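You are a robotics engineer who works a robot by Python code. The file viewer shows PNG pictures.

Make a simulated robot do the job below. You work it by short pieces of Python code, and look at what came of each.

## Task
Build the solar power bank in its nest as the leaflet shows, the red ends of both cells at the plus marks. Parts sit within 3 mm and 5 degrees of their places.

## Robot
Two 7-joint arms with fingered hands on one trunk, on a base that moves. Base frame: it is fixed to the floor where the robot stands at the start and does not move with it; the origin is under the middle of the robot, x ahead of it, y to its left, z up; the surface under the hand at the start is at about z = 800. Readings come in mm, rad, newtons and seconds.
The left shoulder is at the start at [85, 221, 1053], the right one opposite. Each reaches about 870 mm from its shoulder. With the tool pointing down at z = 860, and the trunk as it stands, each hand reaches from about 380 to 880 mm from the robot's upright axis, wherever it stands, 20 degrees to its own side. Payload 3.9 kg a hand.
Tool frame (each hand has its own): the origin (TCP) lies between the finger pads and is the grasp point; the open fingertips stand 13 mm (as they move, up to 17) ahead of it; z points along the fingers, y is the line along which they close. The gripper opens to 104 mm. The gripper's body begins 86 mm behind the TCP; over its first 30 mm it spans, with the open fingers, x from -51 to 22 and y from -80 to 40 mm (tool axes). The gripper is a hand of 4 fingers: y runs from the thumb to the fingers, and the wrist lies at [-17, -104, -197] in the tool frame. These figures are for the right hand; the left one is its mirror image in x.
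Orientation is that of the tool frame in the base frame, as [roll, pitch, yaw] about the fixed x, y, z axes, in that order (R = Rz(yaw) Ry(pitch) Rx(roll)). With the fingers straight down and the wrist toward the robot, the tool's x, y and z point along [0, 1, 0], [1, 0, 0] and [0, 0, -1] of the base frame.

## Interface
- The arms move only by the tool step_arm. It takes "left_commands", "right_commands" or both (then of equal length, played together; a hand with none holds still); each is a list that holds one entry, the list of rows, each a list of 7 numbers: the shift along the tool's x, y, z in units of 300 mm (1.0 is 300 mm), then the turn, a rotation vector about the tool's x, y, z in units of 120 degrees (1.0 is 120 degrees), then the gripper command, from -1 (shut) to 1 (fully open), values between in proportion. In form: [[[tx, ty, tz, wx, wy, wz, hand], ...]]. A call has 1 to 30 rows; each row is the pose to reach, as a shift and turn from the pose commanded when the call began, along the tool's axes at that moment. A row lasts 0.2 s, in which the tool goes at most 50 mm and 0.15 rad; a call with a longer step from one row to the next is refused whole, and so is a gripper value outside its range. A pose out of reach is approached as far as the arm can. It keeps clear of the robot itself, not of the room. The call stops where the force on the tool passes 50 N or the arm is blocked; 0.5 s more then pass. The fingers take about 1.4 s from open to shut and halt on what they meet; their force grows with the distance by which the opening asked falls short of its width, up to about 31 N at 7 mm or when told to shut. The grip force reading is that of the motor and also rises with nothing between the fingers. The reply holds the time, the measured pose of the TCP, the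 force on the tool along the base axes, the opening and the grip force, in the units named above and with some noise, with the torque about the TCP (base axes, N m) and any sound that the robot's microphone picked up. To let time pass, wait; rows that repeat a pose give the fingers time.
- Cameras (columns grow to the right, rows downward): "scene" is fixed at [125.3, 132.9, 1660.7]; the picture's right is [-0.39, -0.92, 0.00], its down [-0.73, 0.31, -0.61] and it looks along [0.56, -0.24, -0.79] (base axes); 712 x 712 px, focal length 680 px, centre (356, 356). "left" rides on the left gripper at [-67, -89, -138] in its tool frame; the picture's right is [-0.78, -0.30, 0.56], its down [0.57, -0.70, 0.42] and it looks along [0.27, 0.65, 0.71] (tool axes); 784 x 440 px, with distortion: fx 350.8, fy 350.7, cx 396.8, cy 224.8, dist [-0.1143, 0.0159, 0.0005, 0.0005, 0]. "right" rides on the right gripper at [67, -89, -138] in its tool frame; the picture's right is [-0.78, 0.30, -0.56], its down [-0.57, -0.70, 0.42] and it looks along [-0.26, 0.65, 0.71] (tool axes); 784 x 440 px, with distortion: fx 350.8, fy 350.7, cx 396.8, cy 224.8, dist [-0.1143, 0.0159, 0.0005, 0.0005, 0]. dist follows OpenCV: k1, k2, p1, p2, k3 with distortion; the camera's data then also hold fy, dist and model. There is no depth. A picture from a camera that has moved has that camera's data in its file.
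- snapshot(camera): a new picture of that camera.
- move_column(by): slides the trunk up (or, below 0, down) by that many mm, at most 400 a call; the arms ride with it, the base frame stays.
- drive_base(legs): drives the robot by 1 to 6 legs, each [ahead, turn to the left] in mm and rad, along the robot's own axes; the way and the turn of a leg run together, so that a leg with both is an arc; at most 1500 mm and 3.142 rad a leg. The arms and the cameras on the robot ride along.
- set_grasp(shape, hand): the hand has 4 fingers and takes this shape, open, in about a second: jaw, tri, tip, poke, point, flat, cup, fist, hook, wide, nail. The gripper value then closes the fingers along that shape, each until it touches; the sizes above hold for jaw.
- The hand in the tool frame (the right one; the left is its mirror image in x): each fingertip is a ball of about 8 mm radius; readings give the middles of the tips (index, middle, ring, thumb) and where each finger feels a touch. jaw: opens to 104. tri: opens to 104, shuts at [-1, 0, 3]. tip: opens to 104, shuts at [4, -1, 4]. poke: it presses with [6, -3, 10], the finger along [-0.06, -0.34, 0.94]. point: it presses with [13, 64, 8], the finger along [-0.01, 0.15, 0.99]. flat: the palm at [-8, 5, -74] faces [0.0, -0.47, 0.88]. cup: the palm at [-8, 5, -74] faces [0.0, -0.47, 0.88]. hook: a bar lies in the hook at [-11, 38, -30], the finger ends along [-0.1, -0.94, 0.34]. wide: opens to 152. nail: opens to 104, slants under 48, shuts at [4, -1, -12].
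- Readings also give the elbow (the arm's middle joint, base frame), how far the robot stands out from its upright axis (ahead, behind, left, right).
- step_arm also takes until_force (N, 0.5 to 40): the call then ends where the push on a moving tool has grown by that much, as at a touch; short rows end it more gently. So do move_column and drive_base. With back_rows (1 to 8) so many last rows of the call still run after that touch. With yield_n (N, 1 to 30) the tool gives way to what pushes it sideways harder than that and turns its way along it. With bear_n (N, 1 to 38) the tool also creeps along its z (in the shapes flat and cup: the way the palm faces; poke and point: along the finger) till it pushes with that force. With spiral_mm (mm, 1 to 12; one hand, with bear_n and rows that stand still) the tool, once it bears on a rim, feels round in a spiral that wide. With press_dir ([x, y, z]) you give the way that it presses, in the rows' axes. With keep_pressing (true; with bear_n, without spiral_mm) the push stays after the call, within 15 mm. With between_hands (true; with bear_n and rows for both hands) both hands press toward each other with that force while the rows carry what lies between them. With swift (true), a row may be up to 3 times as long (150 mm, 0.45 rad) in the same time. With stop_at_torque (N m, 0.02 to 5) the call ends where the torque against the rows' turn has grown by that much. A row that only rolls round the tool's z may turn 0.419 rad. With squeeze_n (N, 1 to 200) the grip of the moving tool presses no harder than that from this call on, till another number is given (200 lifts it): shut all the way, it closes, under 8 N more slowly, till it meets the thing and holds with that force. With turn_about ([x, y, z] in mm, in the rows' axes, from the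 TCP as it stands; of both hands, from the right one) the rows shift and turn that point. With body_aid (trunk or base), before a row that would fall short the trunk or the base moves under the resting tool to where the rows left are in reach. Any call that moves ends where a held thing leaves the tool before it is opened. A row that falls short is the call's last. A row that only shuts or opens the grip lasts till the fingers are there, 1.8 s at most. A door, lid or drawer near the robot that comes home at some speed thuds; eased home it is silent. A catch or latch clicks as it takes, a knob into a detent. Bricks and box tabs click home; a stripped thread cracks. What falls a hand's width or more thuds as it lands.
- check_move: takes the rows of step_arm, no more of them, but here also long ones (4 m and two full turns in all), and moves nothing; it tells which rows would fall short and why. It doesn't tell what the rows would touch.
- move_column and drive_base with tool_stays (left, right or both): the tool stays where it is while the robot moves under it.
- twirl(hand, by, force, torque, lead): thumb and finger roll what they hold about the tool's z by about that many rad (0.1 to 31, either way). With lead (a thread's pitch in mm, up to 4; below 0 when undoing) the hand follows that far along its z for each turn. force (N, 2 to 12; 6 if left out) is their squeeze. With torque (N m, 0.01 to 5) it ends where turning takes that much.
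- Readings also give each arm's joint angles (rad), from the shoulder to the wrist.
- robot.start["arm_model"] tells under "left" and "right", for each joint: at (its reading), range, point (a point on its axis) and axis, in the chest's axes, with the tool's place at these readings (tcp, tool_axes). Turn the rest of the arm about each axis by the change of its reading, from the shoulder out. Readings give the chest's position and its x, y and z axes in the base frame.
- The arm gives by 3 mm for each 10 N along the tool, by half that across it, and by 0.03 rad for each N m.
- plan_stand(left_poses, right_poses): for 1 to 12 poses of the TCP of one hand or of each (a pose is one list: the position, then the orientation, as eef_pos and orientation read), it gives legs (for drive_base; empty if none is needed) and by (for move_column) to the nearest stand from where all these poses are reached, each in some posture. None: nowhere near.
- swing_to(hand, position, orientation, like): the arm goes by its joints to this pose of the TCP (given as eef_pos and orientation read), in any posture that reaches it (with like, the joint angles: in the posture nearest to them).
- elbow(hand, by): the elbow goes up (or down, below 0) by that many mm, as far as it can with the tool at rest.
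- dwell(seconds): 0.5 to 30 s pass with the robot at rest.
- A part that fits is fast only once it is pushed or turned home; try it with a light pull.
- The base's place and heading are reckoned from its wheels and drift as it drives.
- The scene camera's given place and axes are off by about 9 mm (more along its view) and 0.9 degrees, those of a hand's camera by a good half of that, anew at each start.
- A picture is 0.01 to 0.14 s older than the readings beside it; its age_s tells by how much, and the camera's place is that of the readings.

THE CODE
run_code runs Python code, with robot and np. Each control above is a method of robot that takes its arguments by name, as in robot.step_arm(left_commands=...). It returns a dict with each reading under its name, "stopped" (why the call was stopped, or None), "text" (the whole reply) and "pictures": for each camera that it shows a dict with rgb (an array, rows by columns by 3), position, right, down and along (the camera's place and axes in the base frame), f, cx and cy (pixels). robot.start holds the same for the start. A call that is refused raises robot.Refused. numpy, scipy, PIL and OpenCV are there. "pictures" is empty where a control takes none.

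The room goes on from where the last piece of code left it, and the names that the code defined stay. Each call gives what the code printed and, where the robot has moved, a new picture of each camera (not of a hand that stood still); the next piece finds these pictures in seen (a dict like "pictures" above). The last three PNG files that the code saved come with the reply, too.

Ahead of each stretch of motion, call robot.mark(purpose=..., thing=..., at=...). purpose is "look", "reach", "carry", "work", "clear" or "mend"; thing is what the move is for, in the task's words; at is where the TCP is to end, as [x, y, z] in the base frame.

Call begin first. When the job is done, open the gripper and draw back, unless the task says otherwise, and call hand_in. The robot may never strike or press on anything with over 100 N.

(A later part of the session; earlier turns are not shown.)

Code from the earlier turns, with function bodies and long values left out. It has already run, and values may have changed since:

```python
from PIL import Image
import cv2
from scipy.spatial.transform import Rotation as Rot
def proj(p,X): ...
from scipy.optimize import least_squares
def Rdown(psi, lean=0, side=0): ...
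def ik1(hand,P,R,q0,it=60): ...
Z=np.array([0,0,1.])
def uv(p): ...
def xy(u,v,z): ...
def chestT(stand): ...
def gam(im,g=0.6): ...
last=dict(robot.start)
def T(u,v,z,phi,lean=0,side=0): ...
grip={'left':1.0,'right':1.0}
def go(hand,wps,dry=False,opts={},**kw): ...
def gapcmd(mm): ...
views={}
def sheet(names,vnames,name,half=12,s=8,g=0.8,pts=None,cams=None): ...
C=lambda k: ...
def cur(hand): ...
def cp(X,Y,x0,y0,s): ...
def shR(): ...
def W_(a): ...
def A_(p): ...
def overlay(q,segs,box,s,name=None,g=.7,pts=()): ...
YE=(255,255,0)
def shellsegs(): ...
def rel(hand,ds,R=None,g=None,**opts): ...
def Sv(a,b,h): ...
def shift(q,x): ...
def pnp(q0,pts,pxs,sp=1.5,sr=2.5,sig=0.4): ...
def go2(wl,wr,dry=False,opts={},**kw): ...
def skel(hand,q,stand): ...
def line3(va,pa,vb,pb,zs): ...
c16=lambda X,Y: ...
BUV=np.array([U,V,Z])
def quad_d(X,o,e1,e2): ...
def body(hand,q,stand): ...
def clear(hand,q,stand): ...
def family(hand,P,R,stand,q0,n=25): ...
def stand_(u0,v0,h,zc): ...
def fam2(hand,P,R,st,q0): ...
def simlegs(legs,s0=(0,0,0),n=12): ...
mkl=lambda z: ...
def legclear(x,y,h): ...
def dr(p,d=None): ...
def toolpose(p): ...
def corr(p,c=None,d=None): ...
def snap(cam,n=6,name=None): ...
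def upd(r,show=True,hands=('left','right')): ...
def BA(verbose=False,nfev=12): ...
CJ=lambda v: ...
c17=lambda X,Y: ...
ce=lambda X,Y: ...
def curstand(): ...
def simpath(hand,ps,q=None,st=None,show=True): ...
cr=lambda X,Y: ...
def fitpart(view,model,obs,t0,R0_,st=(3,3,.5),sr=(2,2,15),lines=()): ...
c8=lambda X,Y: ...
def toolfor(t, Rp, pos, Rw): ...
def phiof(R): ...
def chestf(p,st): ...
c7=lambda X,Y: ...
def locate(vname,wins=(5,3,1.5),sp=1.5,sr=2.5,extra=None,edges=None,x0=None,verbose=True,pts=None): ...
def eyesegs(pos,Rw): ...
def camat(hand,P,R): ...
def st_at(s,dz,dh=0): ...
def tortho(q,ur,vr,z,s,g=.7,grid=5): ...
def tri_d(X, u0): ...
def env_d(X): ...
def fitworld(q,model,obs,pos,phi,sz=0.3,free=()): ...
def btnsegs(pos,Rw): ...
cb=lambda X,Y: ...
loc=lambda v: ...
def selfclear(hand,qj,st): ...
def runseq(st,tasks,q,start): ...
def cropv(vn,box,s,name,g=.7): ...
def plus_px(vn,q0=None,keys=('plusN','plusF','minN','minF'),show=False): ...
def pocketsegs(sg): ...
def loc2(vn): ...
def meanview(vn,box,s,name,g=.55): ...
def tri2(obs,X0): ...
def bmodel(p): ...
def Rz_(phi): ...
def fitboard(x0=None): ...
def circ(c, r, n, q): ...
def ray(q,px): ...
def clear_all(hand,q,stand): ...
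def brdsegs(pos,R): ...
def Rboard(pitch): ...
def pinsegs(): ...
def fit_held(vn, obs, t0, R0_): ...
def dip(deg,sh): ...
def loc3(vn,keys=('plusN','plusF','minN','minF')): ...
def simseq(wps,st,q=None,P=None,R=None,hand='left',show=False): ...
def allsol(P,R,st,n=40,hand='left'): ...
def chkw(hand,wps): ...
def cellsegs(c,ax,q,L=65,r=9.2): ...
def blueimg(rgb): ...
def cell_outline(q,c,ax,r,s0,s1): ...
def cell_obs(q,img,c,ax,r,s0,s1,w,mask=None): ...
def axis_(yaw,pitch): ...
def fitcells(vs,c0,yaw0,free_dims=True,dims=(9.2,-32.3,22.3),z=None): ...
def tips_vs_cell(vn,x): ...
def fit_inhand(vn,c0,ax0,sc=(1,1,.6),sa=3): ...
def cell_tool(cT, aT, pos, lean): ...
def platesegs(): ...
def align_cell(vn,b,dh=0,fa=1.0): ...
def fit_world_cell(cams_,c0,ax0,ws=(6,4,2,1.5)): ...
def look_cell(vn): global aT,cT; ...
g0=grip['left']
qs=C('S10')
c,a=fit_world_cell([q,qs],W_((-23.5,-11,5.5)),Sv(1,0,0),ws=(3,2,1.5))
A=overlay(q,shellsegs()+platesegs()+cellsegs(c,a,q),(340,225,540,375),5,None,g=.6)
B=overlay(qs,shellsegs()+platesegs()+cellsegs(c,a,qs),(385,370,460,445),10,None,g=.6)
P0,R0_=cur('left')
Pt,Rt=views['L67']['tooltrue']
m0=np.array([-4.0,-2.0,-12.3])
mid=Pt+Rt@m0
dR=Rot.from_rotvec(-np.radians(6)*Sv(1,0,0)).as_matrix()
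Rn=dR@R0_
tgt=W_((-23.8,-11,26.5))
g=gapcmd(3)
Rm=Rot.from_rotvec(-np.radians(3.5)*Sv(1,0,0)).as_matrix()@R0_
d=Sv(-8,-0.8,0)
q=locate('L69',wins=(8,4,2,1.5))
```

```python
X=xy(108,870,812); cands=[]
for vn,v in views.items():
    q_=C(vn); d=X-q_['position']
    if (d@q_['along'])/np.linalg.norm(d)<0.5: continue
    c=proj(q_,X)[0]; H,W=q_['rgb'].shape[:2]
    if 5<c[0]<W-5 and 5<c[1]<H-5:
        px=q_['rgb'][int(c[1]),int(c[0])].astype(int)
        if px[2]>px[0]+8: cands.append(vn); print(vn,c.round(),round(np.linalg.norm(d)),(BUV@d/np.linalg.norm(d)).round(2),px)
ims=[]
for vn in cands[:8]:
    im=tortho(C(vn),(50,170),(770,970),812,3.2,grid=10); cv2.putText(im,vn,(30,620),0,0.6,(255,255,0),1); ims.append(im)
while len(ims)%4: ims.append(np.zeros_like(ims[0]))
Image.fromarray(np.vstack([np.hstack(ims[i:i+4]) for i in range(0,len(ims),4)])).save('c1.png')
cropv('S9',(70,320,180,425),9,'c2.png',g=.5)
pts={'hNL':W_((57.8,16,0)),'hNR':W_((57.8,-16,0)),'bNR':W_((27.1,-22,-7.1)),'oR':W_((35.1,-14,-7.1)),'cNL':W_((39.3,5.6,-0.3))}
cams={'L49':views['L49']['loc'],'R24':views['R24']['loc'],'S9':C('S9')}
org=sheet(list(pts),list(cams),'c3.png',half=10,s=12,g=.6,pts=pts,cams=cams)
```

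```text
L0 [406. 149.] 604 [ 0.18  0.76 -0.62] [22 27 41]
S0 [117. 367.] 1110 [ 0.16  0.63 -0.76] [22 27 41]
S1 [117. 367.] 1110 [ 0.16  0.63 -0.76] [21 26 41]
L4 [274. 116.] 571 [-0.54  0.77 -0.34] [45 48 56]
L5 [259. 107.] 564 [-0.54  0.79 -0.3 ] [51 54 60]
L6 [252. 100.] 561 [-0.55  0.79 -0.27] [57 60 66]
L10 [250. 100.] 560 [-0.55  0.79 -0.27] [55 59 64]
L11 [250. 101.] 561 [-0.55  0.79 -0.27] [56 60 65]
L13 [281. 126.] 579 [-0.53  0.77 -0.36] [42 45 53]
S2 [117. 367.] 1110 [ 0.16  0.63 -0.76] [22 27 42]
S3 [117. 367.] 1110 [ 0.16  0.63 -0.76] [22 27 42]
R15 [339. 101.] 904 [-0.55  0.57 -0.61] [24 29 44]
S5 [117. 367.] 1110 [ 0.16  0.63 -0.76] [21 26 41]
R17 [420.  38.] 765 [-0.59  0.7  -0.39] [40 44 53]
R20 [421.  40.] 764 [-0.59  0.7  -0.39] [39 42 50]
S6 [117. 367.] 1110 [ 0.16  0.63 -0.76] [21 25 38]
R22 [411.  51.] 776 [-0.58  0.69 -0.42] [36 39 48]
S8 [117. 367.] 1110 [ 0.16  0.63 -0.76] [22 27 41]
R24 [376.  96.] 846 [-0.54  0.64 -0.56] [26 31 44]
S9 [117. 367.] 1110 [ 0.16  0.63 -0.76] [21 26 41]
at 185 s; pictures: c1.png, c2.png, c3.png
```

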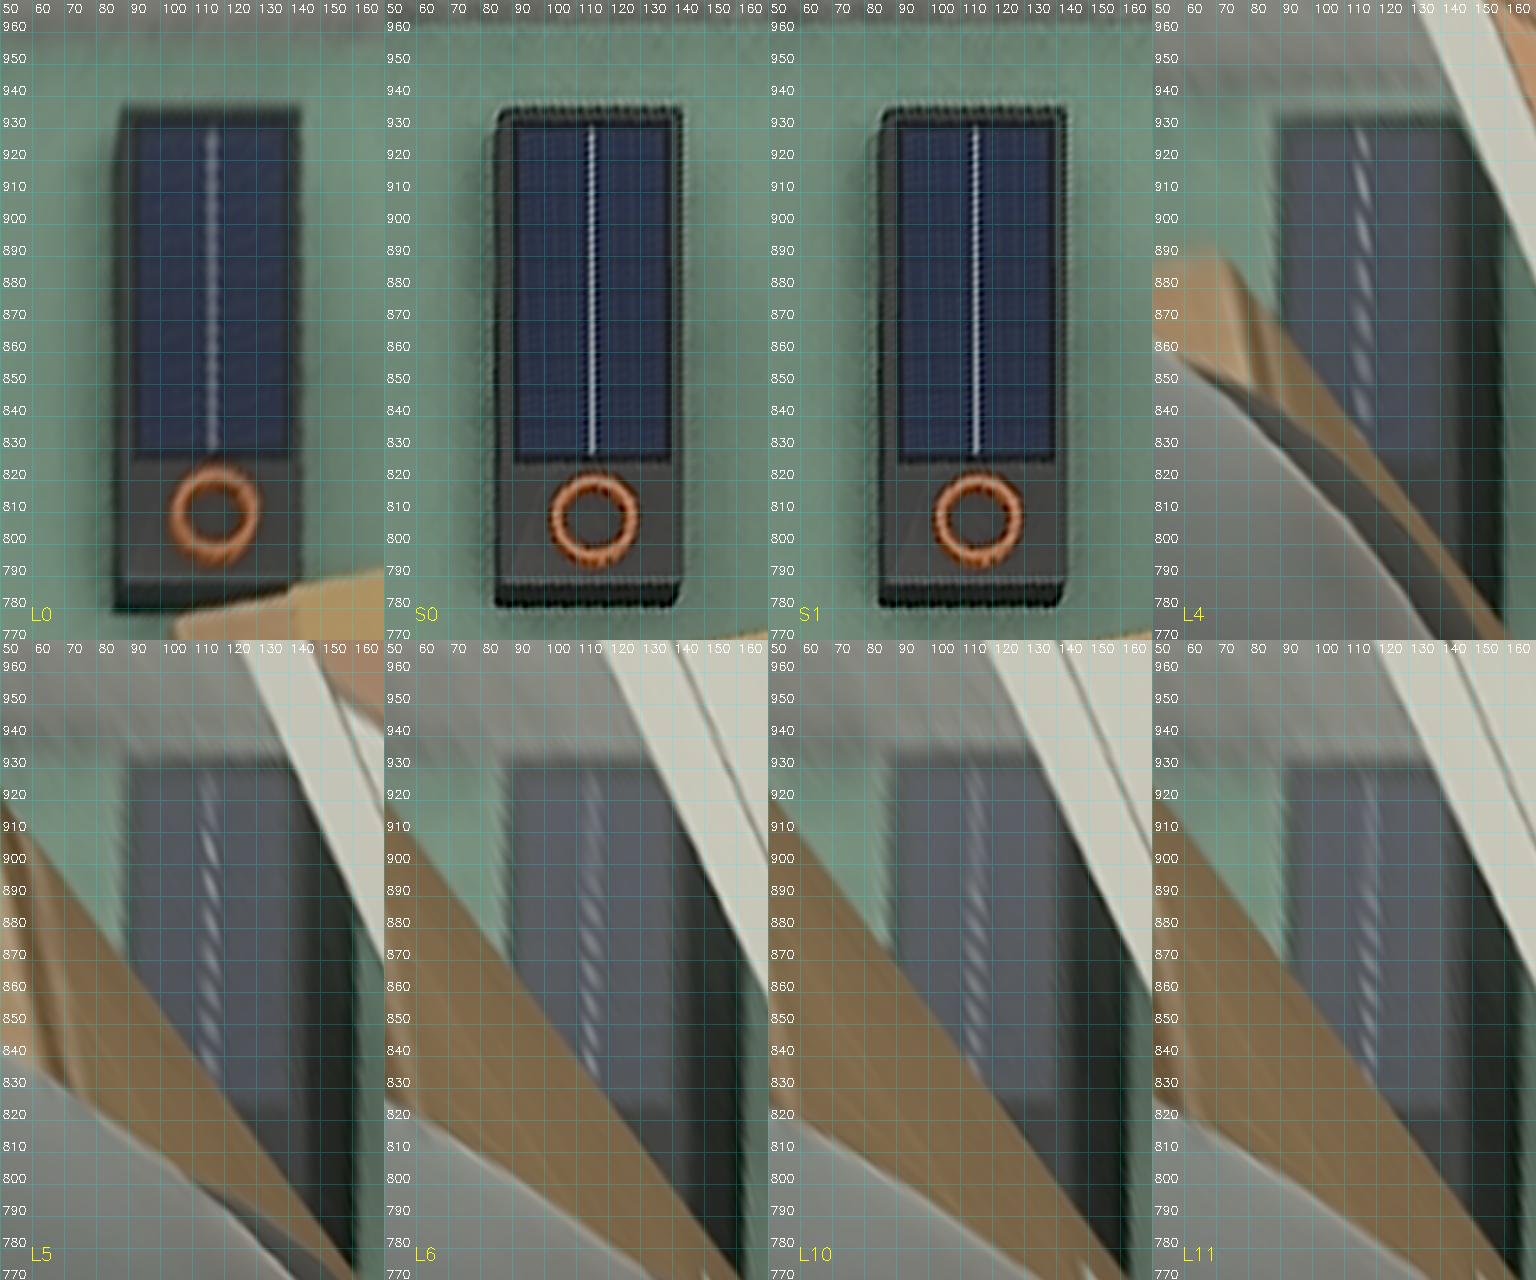

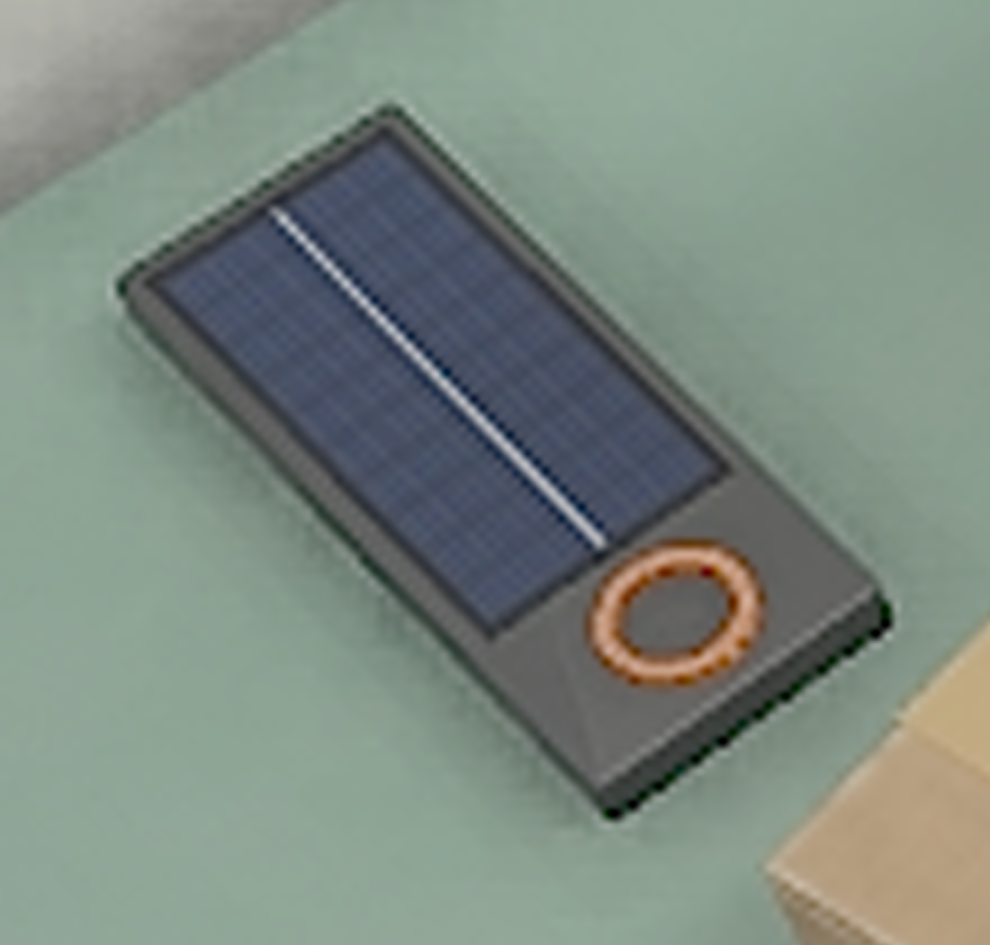

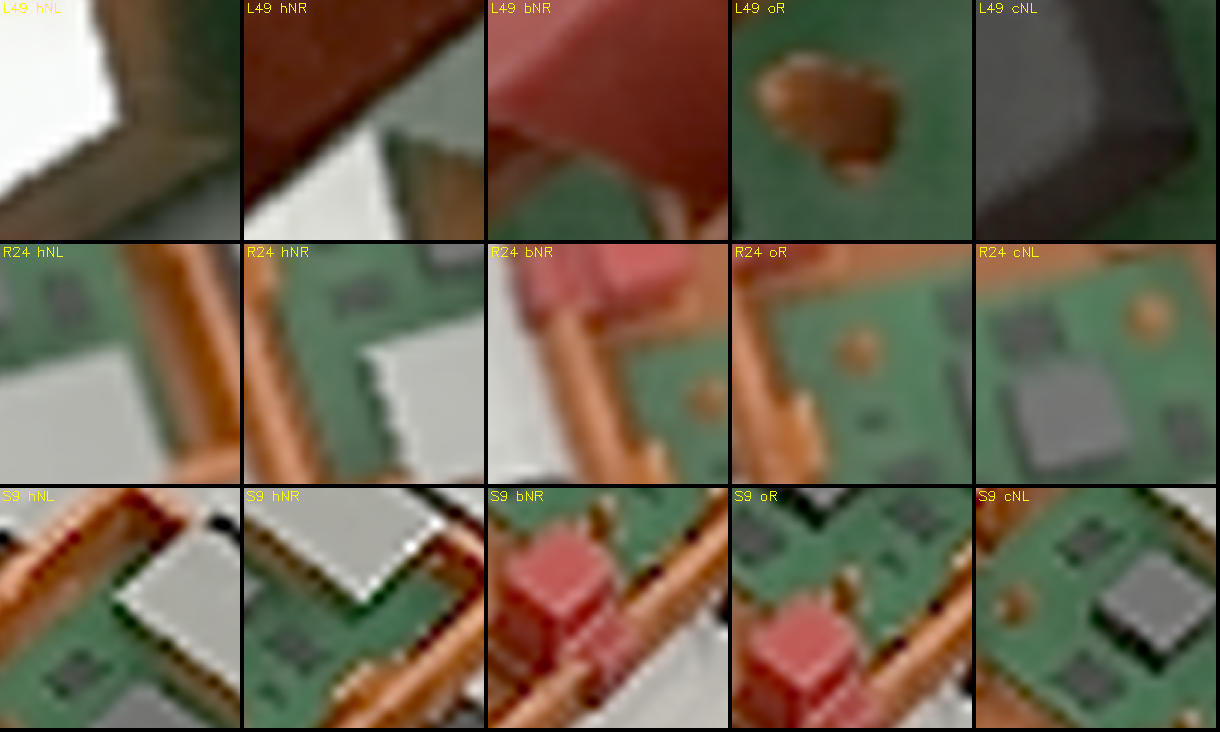

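```python
q_=C('L60')
for nm,px,z in (('poster corner',(131,63),805),('blue module',(246,112),803),('blue top',(206,73),870)):
    d=ray(q_,np.array(px,float)); print(nm,uv(q_['position']+d*(z-q_['position'][2])/d[2]).round())
st=curstand(); print(st)
Pl=xy(114.5,870,813)
for dz in (-60,-90,-120):
    st2=(st[0],st[1],st[2],st[3]+dz); print('dz',dz)
    P,R=cur('left'); Rc,tc=chestT(st2); q0,e=ik1('left',Rc.T@(P+Z*40-tc),Rc.T@R,np.array(last['left_joint angles']))
    s=simseq([T(300,530,900,-140),T(205,610,935,-112),T(120,780,925,-92),T(114.5,868,850,-90),T(114.5,870,813,-90)],st2,q0,P+Z*40,R)
    s=simseq([T(114.5,866,850,-90),T(118,820,925,-92),T(205,615,935,-108),T(390,500,885,-100),T(415,493,868,-45),T(391,493,858,0),T(391,493,838,0)],st2,*s)
```

```text
poster corner [-5394.  6084.   805.]
blue module [-88. 830. 803.]
blue top [-90. 845. 870.]
(np.float64(147.2918587333155), np.float64(-138.3489935486262), np.float64(-14.16193065425893), np.float64(1282.3))
dz -60
  n 17 clear (35, 'wall', 'wrist') err 0.2 self 118 jmargin 0.36 3 q [ 0.88  0.92 -0.78  0.43  2.   -1.24 -1.56]
  n 29 clear (36, 'wall', 'wrist') err 0.3 self 74 jmargin 0.12 5 q [ 0.38  0.47 -1.09  2.   -0.09 -1.87  1.76]
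dz -90
  n 17 clear (33, 'wall', 'wrist') err 0.2 self 127 jmargin 0.33 3 q [ 0.81  1.07 -0.8   0.69  2.04 -1.21 -1.43]
  n 29 clear (35, 'wall', 'wrist') err 0.2 self 79 jmargin 0.04 5 q [ 0.47  0.52 -1.11  2.08  0.01 -1.95  1.8 ]
dz -120
  n 17 clear (32, 'wall', 'wrist') err 0.2 self 129 jmargin 0.31 3 q [ 0.8   1.15 -0.79  0.82  2.06 -1.21 -1.35]
  n 29 clear (34, 'wall', 'wrist') err 0.2 self 90 jmargin 0.0 5 q [ 0.65  0.63 -1.19  2.17  0.23 -2.    1.96]
at 185 s; pictures: none, as the robot has not moved
```

```python
Image.fromarray(np.vstack([np.hstack([gam(views[a]['rgb'],.7),gam(views[b]['rgb'],.7)]) for a,b in (('L0','L4'),('L60','R15'))])).save('c1.png')
```

```text
at 185 s; pictures: c1.png
```

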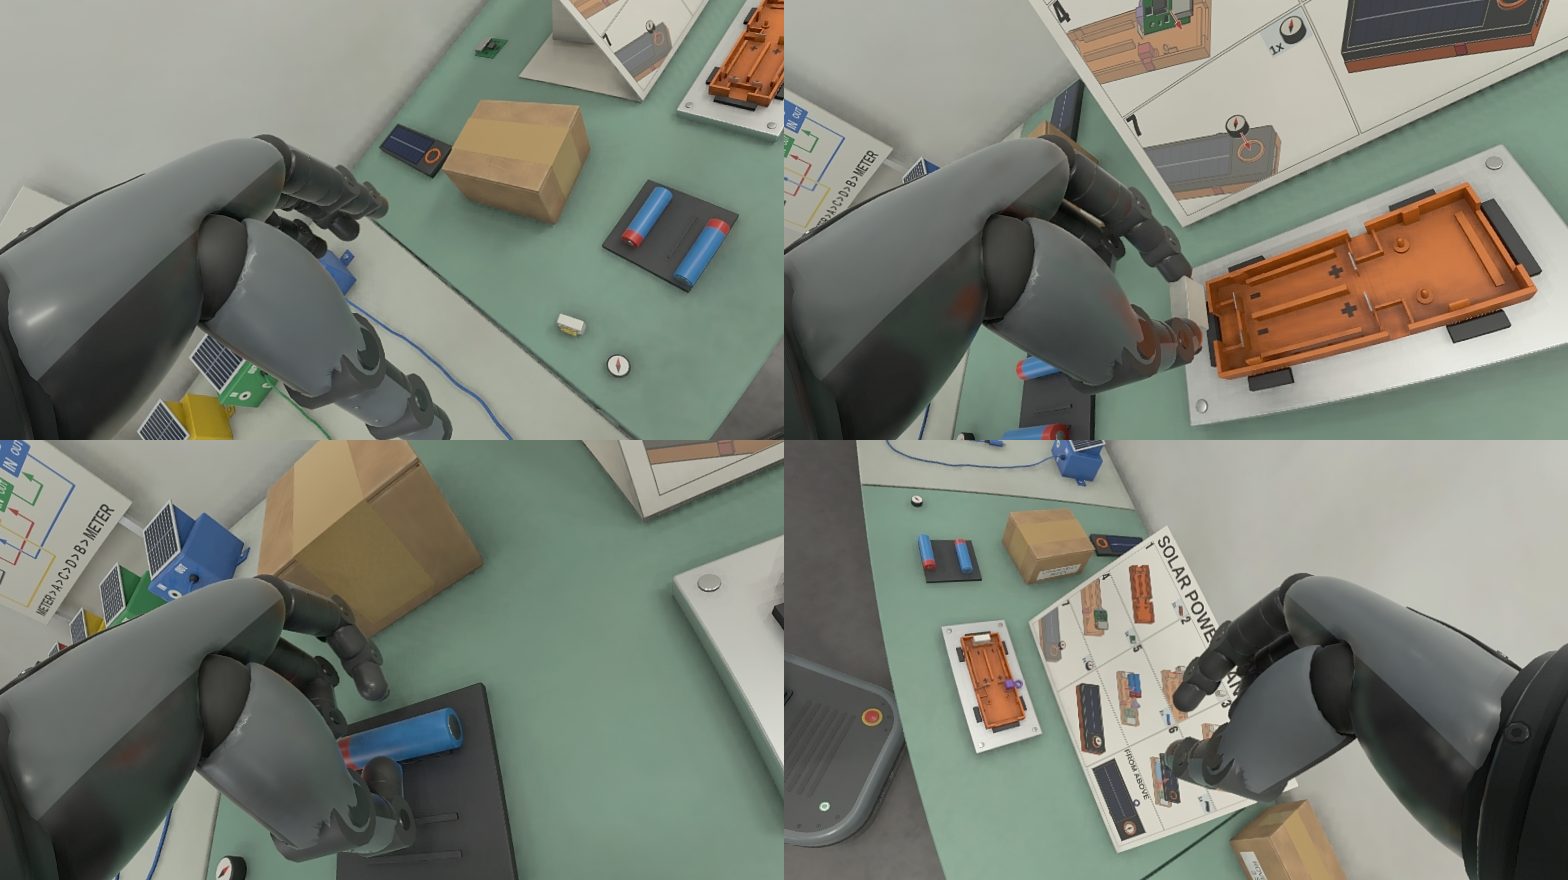

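```python
for nm,ob in (('poster',(('L60',(131,63)),('L4',(892-784,149)))),('panel top',(('L60',(168,60)),('L4',(922-784,157))))):
    X,res=tri2([(C(v),np.array(p,float)) for v,p in ob],xy(-200,900,900)); print(nm,uv(X).round(),res.round(1))
st2=(st[0],st[1],st[2],st[3]-70)
P,R=cur('left'); Rc,tc=chestT(st2); q0,e=ik1('left',Rc.T@(P+Z*40-tc),Rc.T@R,np.array(last['left_joint angles']))
s=simseq([T(300,530,900,-140),T(205,610,935,-112),T(120,780,925,-92),T(114.5,868,850,-90),T(114.5,870,813,-90)],st2,q0,P+Z*40,R)
X,Rr,Nm,pts=body('left',s[0],st2); Xu=X@BUV.T
print({n:(round((Xu[:,0]-Rr)[[i for i,m in enumerate(Nm) if m==n]].min()),round((Xu[:,2]-Rr)[[i for i,m in enumerate(Nm) if m==n]].min())) for n in dict.fromkeys(Nm)})
```

```text
poster [-260.  953.  938.] [ 0.5  0.1 -0.6 -0. ]
panel top [-127.  864.  909.] [ 1.2  0.3 -1.6 -0.3]
  n 17 clear (34, 'wall', 'wrist') err 0.1 self 123 jmargin 0.35 3 q [ 0.84  0.99 -0.79  0.55  2.03 -1.22 -1.5 ]
{'upper': (-61, 1072), 'elbow': (-60, 1049), 'fore': (-46, 1002), 'wrist': (-52, 951), 'j7': (-36, 920), 'flange': (1, 901), 'palm': (32, 860), 'cam': (-7, 938), 'thumb': (50, 823), 'fing': (134, 857)}
at 185 s; pictures: none, as the robot has not moved
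```

```python
robot.mark(purpose='reach',thing='lid',at=list(map(float,Pl)))
P0,R0_=cur('left')
wps=[(P0+Z*30,R0_),T(305,520,895,-142),T(205,605,930,-114)+(0.2,),T(120,780,928,-93)+(1.0,),T(114.5,870,920,-90)]
ps=go('left',wps,dry=True,smooth=0.5); o=simpath('left',ps); print([oo[0][0] for oo in o])
r=go('left',wps,smooth=0.5)
r=robot.set_grasp(shape='tri',hand='left'); grip['left']=1.0; upd(r,hands=('left',))
snap('left',6,'L70'); snap('right',6,'R25'); snap('scene',6,'S13')
print(clear_all('left',np.array(last['left_joint angles']),curstand()))
```

```text
16 rows; every row is in reach
left min clear (33, 'wall', 'wrist') end (33, 'wall', 'wrist') maxerr 0.3 q_end [ 0.8   1.12 -0.79  0.77  2.05 -1.21 -1.38]
[66, 67, 60, 63, 44, 41, 49, 54, 53, 56, 56, 67, 87, 76, 48, 33]
t 188.2 stopped: None
left xyz [856.5 210.7 920. ] uvz [117.87 874.12 920.  ] phi -90.1 zaxis [-0.01  0.   -1.  ] F [-0.9, 0.2, 0.1] gap 91.5 gf 0.0
  > left joints allow a turn about the tool's z of: [0.0, -0.698]
   cam-derived uvz [110.69 871.62 918.75] shell [-285.51  379.06   93.23] phi -89.92 [-0.006, 0.0014, -1.0] tips [[-12.3, 57.8, 3.4], [11.1, -4.6, -45.5], [30.1, -6.5, -53.6], [0.3, -59.8, 1.5]] q [0.81, 1.103, -0.791, 0.73, 2.046, -1.225, -1.398]
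t 189.4 stopped: None
left xyz [856.7 210.7 920. ] uvz [117.94 874.31 920.  ] phi -90.1 zaxis [-0.01  0.   -1.  ] F [0.1, 0.5, 0.4] gap 95.9 gf 0.1
   cam-derived uvz [110.66 871.8  918.54] shell [-285.54  379.23   93.02] phi -89.89 [-0.0051, 0.0031, -1.0] tips [[-12.3, 59.5, 3.1], [10.5, 55.1, 3.6], [30.1, -6.5, -53.6], [0.3, -59.8, 1.5]] q [0.808, 1.105, -0.792, 0.737, 2.046, -1.22, -1.395]
{'leaflet': (196, 'fing'), 'strut': (253, 'fing'), 'box': (150, 'fing'), 'wall': (30, 'wrist')}
at 192 s; pictures: scene, left
```

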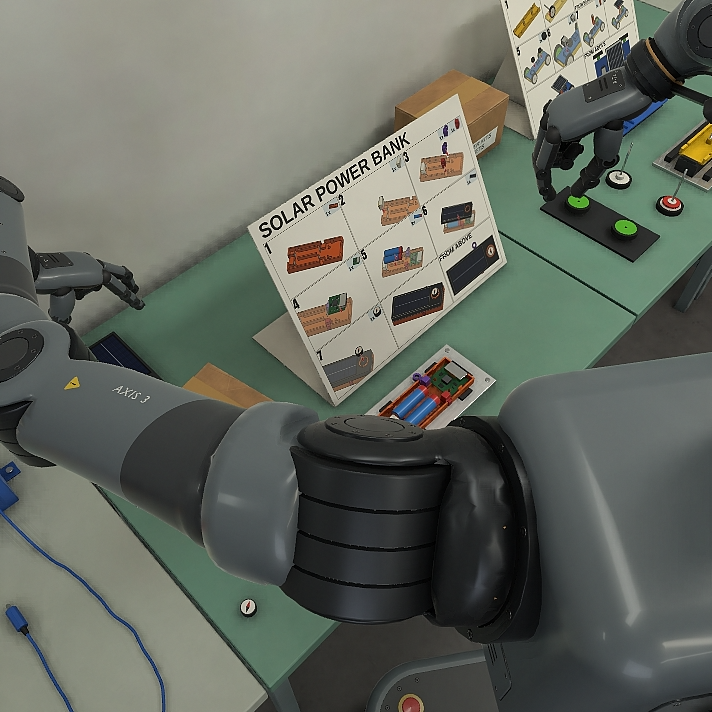

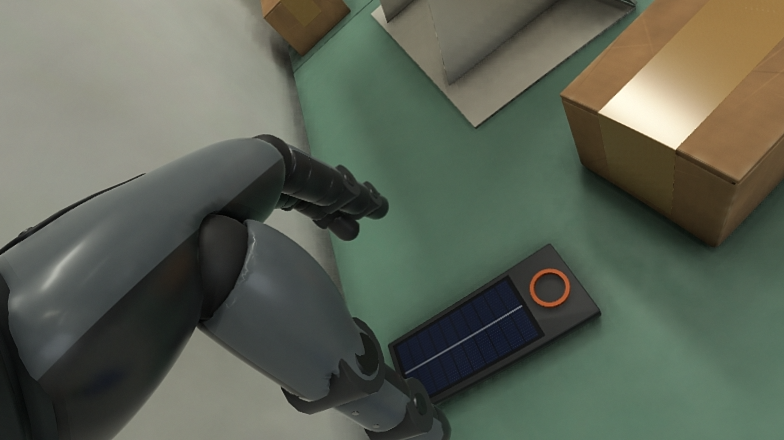

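```python
qr=locate('R25'); qs=C('S13')
for b in (11,-11): fit_world_cell([qr,qs],W_((-23.8,b,-1.4)),Sv(1,0,0),ws=(2,1.5))
cc=proj(qr,W_((-5,0,0)))[0]; x0,y0=int(cc[0])-50,int(cc[1])-65
segs=lambda q:shellsegs()+cellsegs(W_((-23.8,-11,-1.4)),Sv(1,0,0),q)
A=overlay(qr,segs(qr),(x0,y0,x0+100,y0+130),7,None,g=.6)
B=overlay(qs,segs(qs),(380,325,480,455),7,None,g=.6); Image.fromarray(np.hstack([A,B])).save('c2.png')
cropv('L70',(375,230,615,420),6,'c1.png',g=.5);
```

```text
R25 n 316 rms px 0.96 ptres [] dx [ 3.54  2.6  -5.03  0.64  0.82  1.31] tool in shell [154.4  -36.96 309.12] read [155.79 -41.12 314.2 ]
centre [-23.77  12.3   -2.03] axis [1.   0.01 0.03] ends [-56.05  12.13  -2.97] [ 8.52 12.48 -1.09] [49, 43]
centre [-23.78 -10.7   -2.59] axis [1.   0.01 0.02] ends [-56.07 -11.06  -3.19] [  8.51 -10.34  -1.99] [49, 37]
at 192 s; pictures: c2.png, c1.png
```

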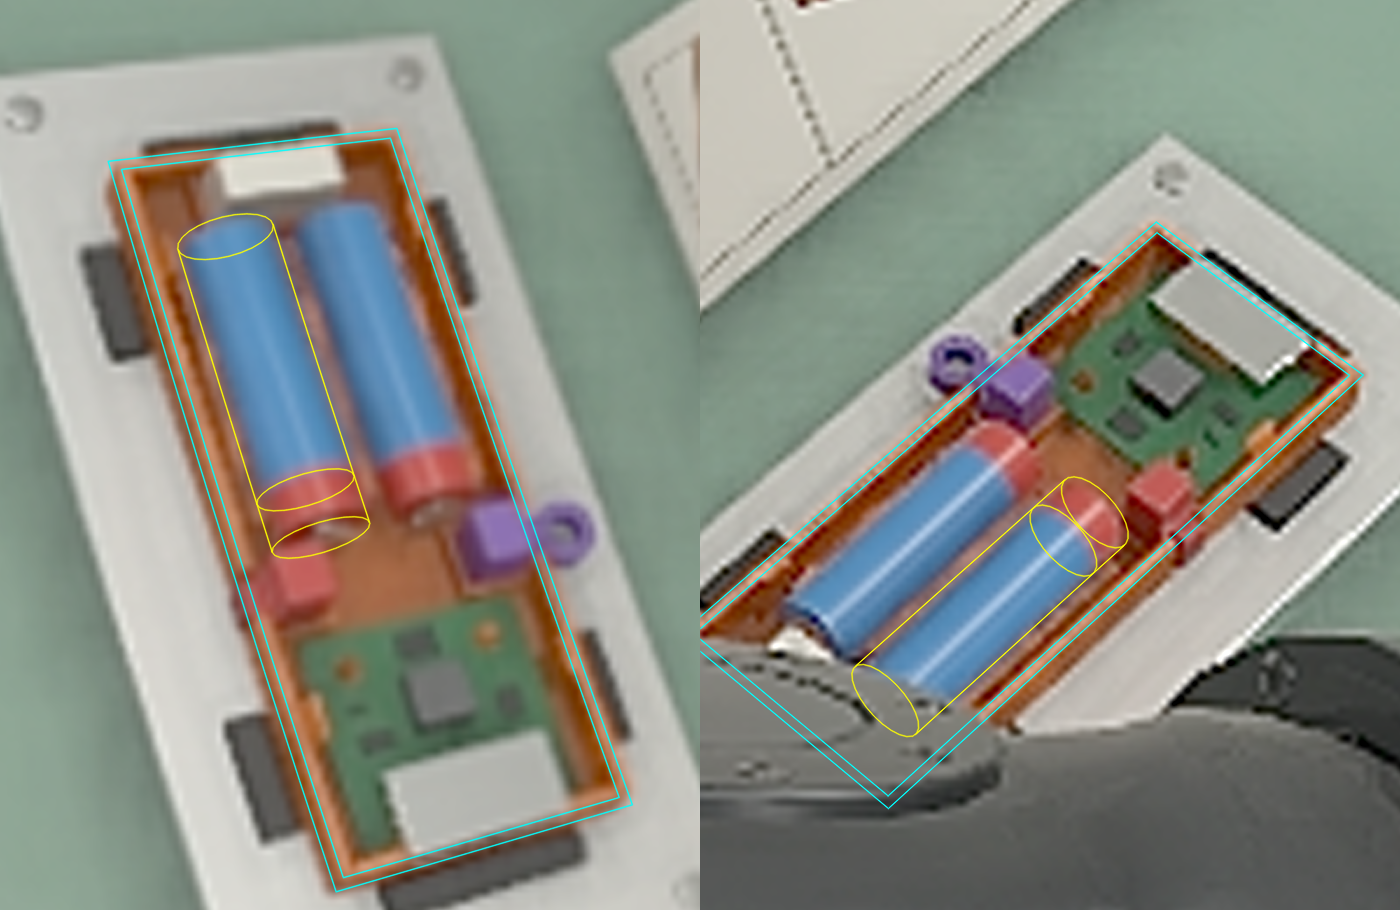

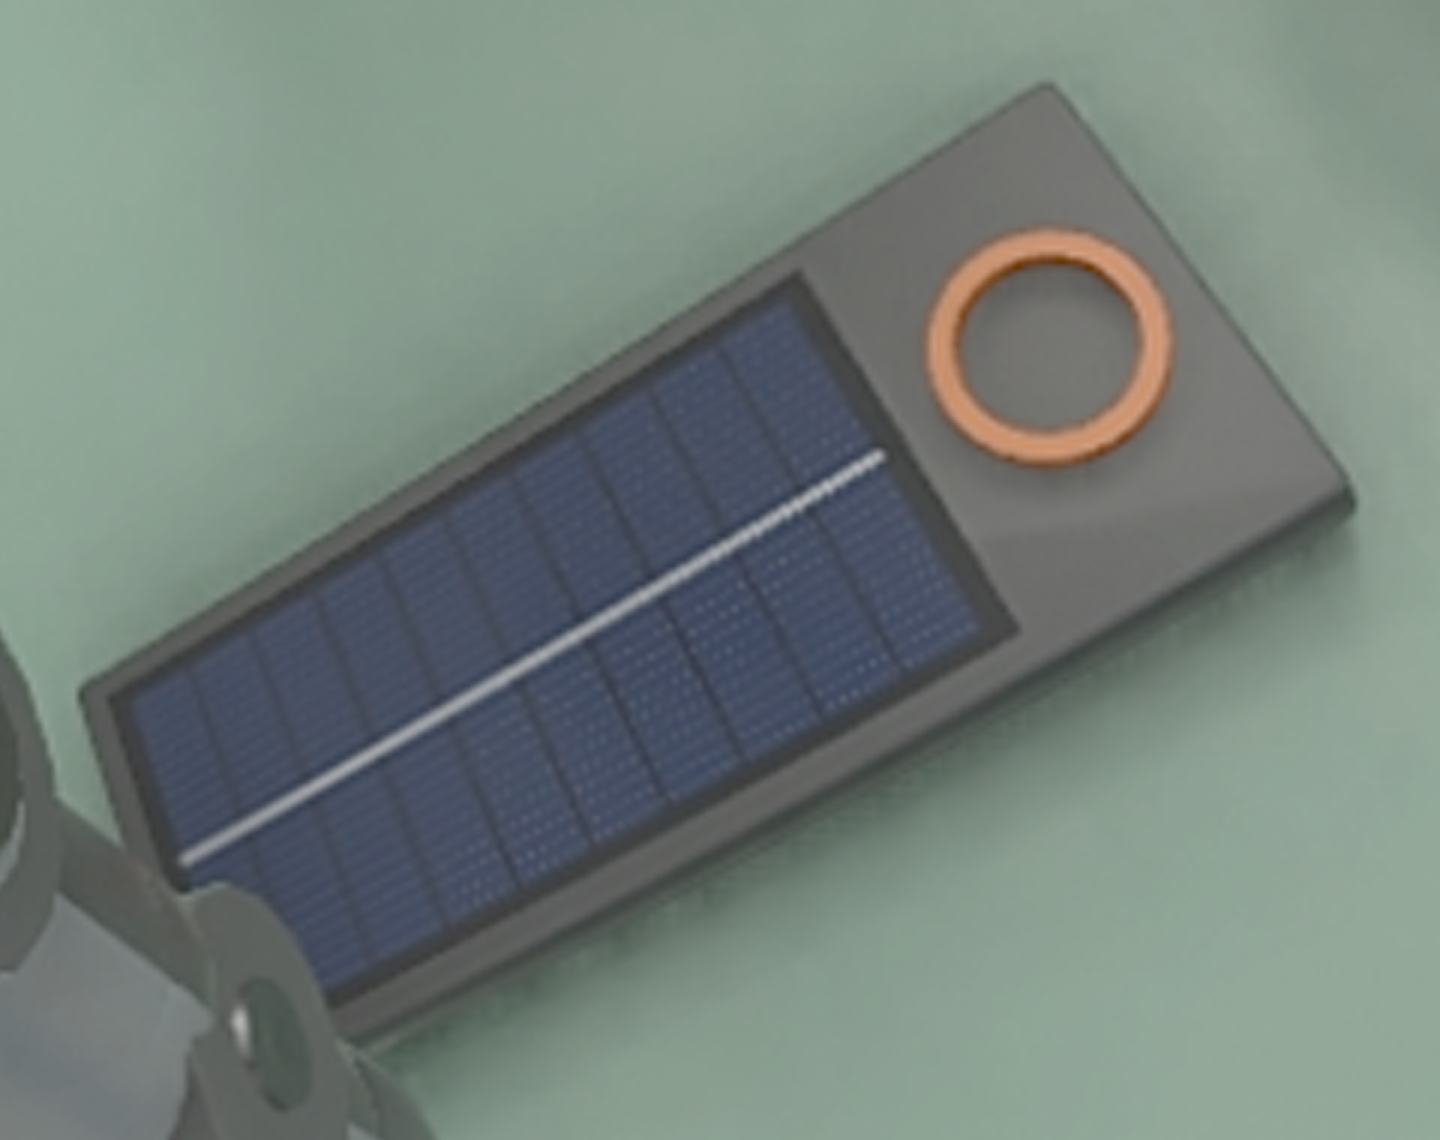

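```python
LOBS={'L70':{k:np.array(cp(*p,375,230,6)) for k,p in dict(PF=(1049,79),PN=(1356,487),MF=(76,690),pPF=(799,269),pPN=(1021,630),pMF=(105,697),ring=(1049,345),wP=(883,455),wM=(181,862)).items()},
'S9':{k:np.array(cp(*p,70,320,9)) for k,p in dict(PN=(601,792),PF=(887,590),MN=(115,287),MF=(391,101),pPN=(490,640),pPF=(733,468),pMF=(388,123),pMN=(143,285),ring=(677,610),wP=(603,545),wM=(272,208)).items()}}
def lmodel(p):
    L,W,p0,p1,pw,rx,rz,w0,w1=p
    return dict(PF=(L,W,0),PN=(L,-W,0),MF=(-L,W,0),MN=(-L,-W,0),pPF=(p1,pw,.3),pPN=(p1,-pw,.3),pMF=(p0,pw,.3),pMN=(p0,-pw,.3),ring=(rx,0,rz),wP=(w1,0,.4),wM=(w0,0,.4))
def fitlid():
    vs=list(LOBS); Cs={v:C(v) for v in vs}
    def f(x):
        m=lmodel(x[4:13]); r=[]
        for i,v in enumerate(vs):
            t=xy(x[0],x[1],x[2]); R=Rz_(x[3]); q=shift(Cs[v],x[13+6*i:19+6*i])
            r+= [(proj(q,t+R@np.array(m[k]))[0]-px)/0.4 for k,px in LOBS[v].items()]; r.append(x[13+6*i:19+6*i]/([2,2,1.2,2,2,2] if v[0]=='L' else [1,1,1,.3,.3,.3]))
        return np.concatenate(r)
    s=least_squares(f,np.r_[114,865,810,-90,75,29,-71,39,25,57,2,-69,36,np.zeros(6*len(vs))]); sd=np.sqrt(np.diag(np.linalg.inv(s.jac.T@s.jac)))
    print('pose',s.x[:4],sd[:4]); print(dict(zip('L,W,p0,p1,pw,rx,rz,w0,w1'.split(','),zip(s.x[4:13].round(1).tolist(),sd[4:13].round(1).tolist())))); print('rms',np.sqrt(np.mean(s.fun**2)),s.x[13:]); return s.x
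xl=fitlid()
```

```text
pose [114.7  863.06 810.95 -89.75] [1.04 1.65 1.79 0.11]
{'L': (74.4, 0.4), 'W': (28.6, 0.2), 'p0': (-70.2, 0.5), 'p1': (37.2, 0.3), 'pw': (24.8, 0.2), 'rx': (56.6, 0.4), 'rz': (3.2, 0.7), 'w0': (-67.4, 0.5), 'w1': (34.3, 0.3)}
rms 0.6770954546921785 [-0.01 -1.41 -0.12 -0.39  0.65  0.53  0.    0.35  0.08  0.04 -0.    0.01]
at 192 s; pictures: none, as the robot has not moved
```

```python
LID=lmodel([74.6,28.7,-70.4,37.3,24.9,56.8,3.0,-67.6,34.4])
def lidsegs(pos,R,H=10.5):
    m={k:pos+R@np.array(v,float) for k,v in LID.items()}; c=lambda x,y,z:pos+R@np.array([x,y,z],float)
    cir=lambda r,z:[c(56.8+r*np.cos(t),r*np.sin(t),z) for t in np.linspace(0,2*np.pi,33)]
    return [(YE,[c(75,29,0),c(75,-29,0),c(-75,-29,0),c(-75,29,0),c(75,29,0)]),(YE,[m[k] for k in ('pPF','pPN','pMN','pMF','pPF')]),(YE,cir(13.5,3)),(YE,cir(10.4,3)),((0,255,0),[c(75,29,-H),c(75,-29,-H),c(-75,-29,-H)])]
r=robot.move_column(by=-70); upd(r,hands=('left',))
snap('left',6,'L71')
tw,Rw_=xy(114.7,863,810.7),Rz_(-89.75)
overlay(C('L71'),lidsegs(tw,Rw_),(330,170,630,410),5,'c1.png',g=.5);
```

```text
t 195.1 stopped: None
left xyz [855.7 211.7 849.6] uvz [116.65 873.75 849.6 ] phi -90.1 zaxis [-0.01  0.   -1.  ] F [-0.4, -0.1, -0.1] gap 97.1 gf 0.1
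   cam-derived uvz [111.16 872.43 850.25] shell [-285.04  379.86   24.72] phi -89.83 [-0.0029, 0.0014, -1.0] tips [[-12.3, 59.5, 3.1], [10.7, 59.2, 4.8], [30.1, -6.5, -53.6], [0.3, -59.8, 1.5]] q [0.815, 1.11, -0.813, 0.737, 2.063, -1.215, -1.398]
at 196 s; pictures: scene, right, left, c1.png
```

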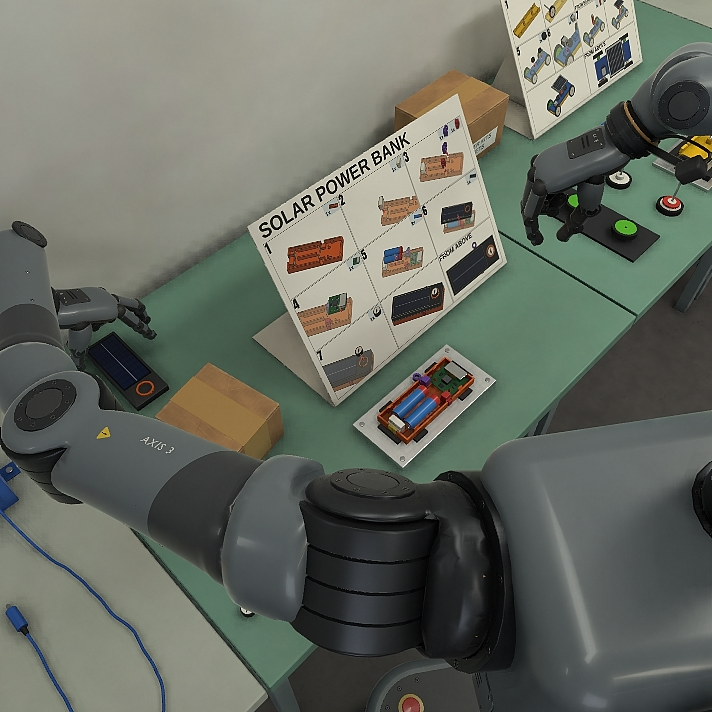

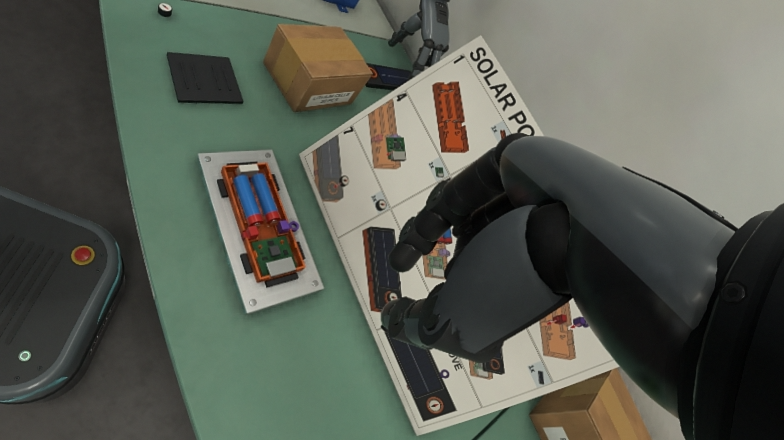

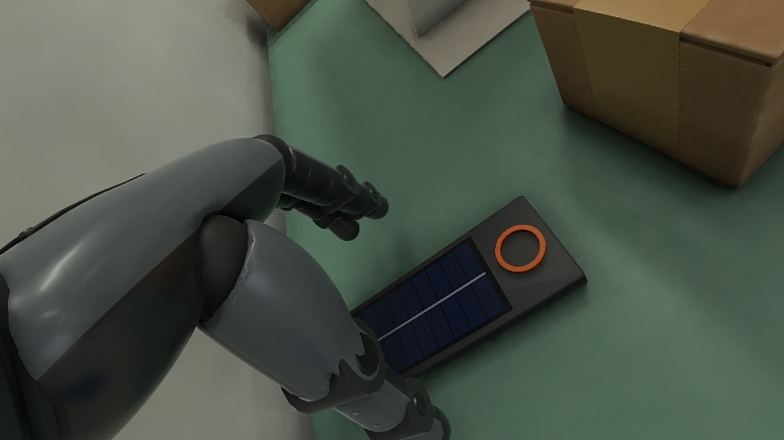

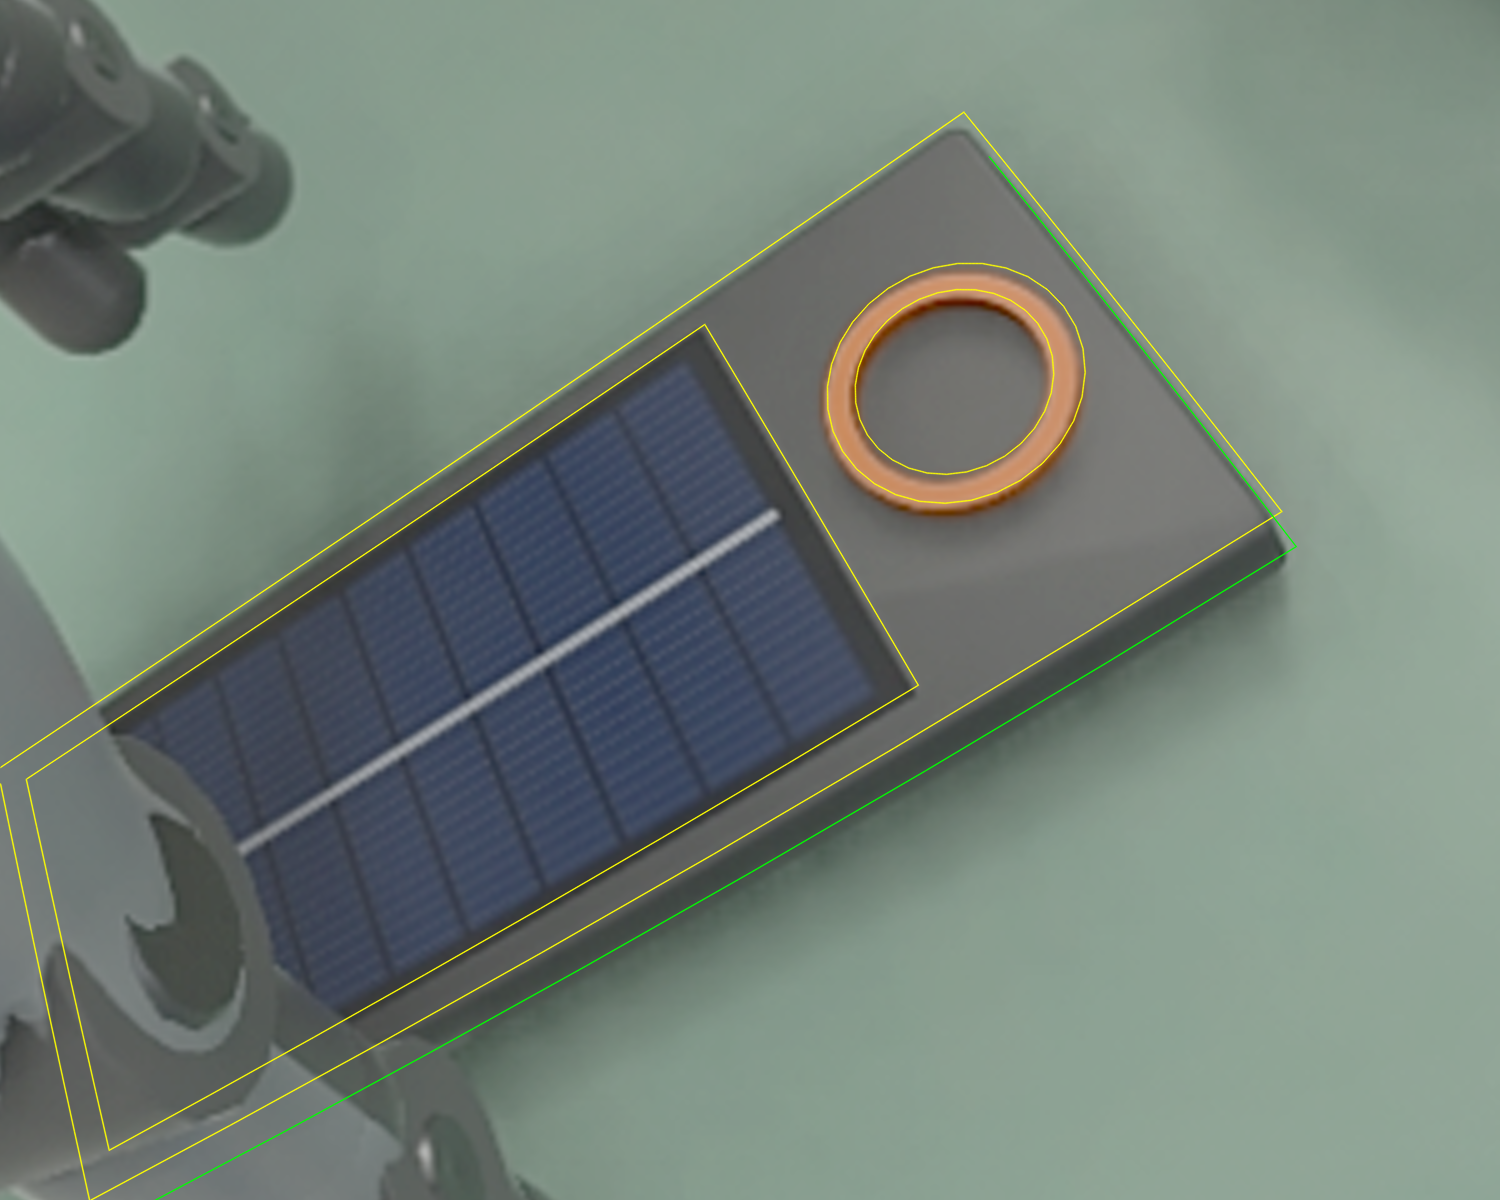

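```python
o71={k:np.array(cp(*p,330,170,5)) for k,p in dict(PF=(959,124),PN=(1277,523),pPF=(700,333),pPN=(914,694),ring=(952,391),wP=(778,513)).items()}
tw,Rw_,ph=fitworld(C('L71'),LID,o71,xy(114.7,863,810.7),-89.8,sz=0.7)
P0,R0_=toolpose(views['L71'])
Rl=Rdown(ph+21.5,0.5,0)
Pl=tw+Rw_@np.array([-3,0,0])-Rl@np.array([0.3,-1,0]); Pl[2]=815.5; print(uv(Pl))
g=gapcmd(72)
ps=go('left',[(Pl-Z*5,Rl)],dry=True)
d=Pl-P0; dxy=d*[1,1,0]
r=rel('left',[dxy*0.5+Z*d[2]*0.15,dxy*0.9+Z*d[2]*0.45,dxy+Z*d[2]*0.75,dxy+Z*(d[2]+3)],R=Rl,g=[0.8,0.55,g,g])
r=rel('left',[-Z*2,-Z*4,-Z*6,-Z*8,-Z*10],until_force=2.5)
snap('left',6,'L72')
overlay(C('L72'),lidsegs(tw,Rw_),(320,140,620,400),5,'c1.png',g=.5);
```

```text
pos [113.74 863.71 810.92] phi -89.7 res [ 0.5 -0.2 -0.9 -0.3  0.8 -0.2  0.7  0.8 -0.9 -0.7  0.   0.6  0.3]
[114.73 866.42 815.5 ]
3 rows; every row is in reach
t 199.5 stopped: None
left xyz [853.6 206.  818.5] uvz [121.18 869.7  818.5 ] phi -90.1 zaxis [ 0.   -0.01 -1.  ] F [1.5, 0.9, 0.4] gap 71.7 gf 0.1
  > left joints allow a turn about the tool's z of: [0.0, -0.698]
   cam-derived uvz [115.7  866.13 816.63] shell [-280.51  373.56   -8.9 ] phi -90.03 [-0.0002, -0.0093, -1.0] tips [[-10.5, 42.9, 3.2], [11.1, 41.7, 3.6], [29.6, -7.1, -55.2], [0.3, -41.8, 2.9]] q [0.798, 1.038, -0.791, 0.656, 2.053, -1.196, -1.457]
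t 200.9 stopped: stopped in row 5 (left hand): the force on the tool changed by as much as was asked; the commanded pose now lies on the row's line, as far along as the tool got
left xyz [854.7 206.  812.1] uvz [121.58 870.73 812.1 ] phi -90.1 zaxis [ 0.   -0.01 -1.  ] F [0.4, 0.6, 1.2] gap 72.3 gf 0.1
  > left_touch: [-, [12.8, 43.9, 13.4], -, -]
  > left joints allow a turn about the tool's z of: [0.0, -0.698]
  > stopped in row 5 (left hand): the force on the tool changed by as much as was asked; the commanded pose now lies on the row's line, as far along as the tool got
   cam-derived uvz [115.15 868.08 813.31] shell [-281.06  375.51  -12.22] phi -89.86 [0.0009, -0.009, -1.0] tips [[-10.5, 42.9, 3.2], [11.6, 43.9, 4.0], [31.2, -6.9, -53.5], [-0.5, -44.7, 3.4]] q [0.813, 1.009, -0.784, 0.6, 2.04, -1.208, -1.484]
at 201 s; pictures: scene, left, c1.png
```

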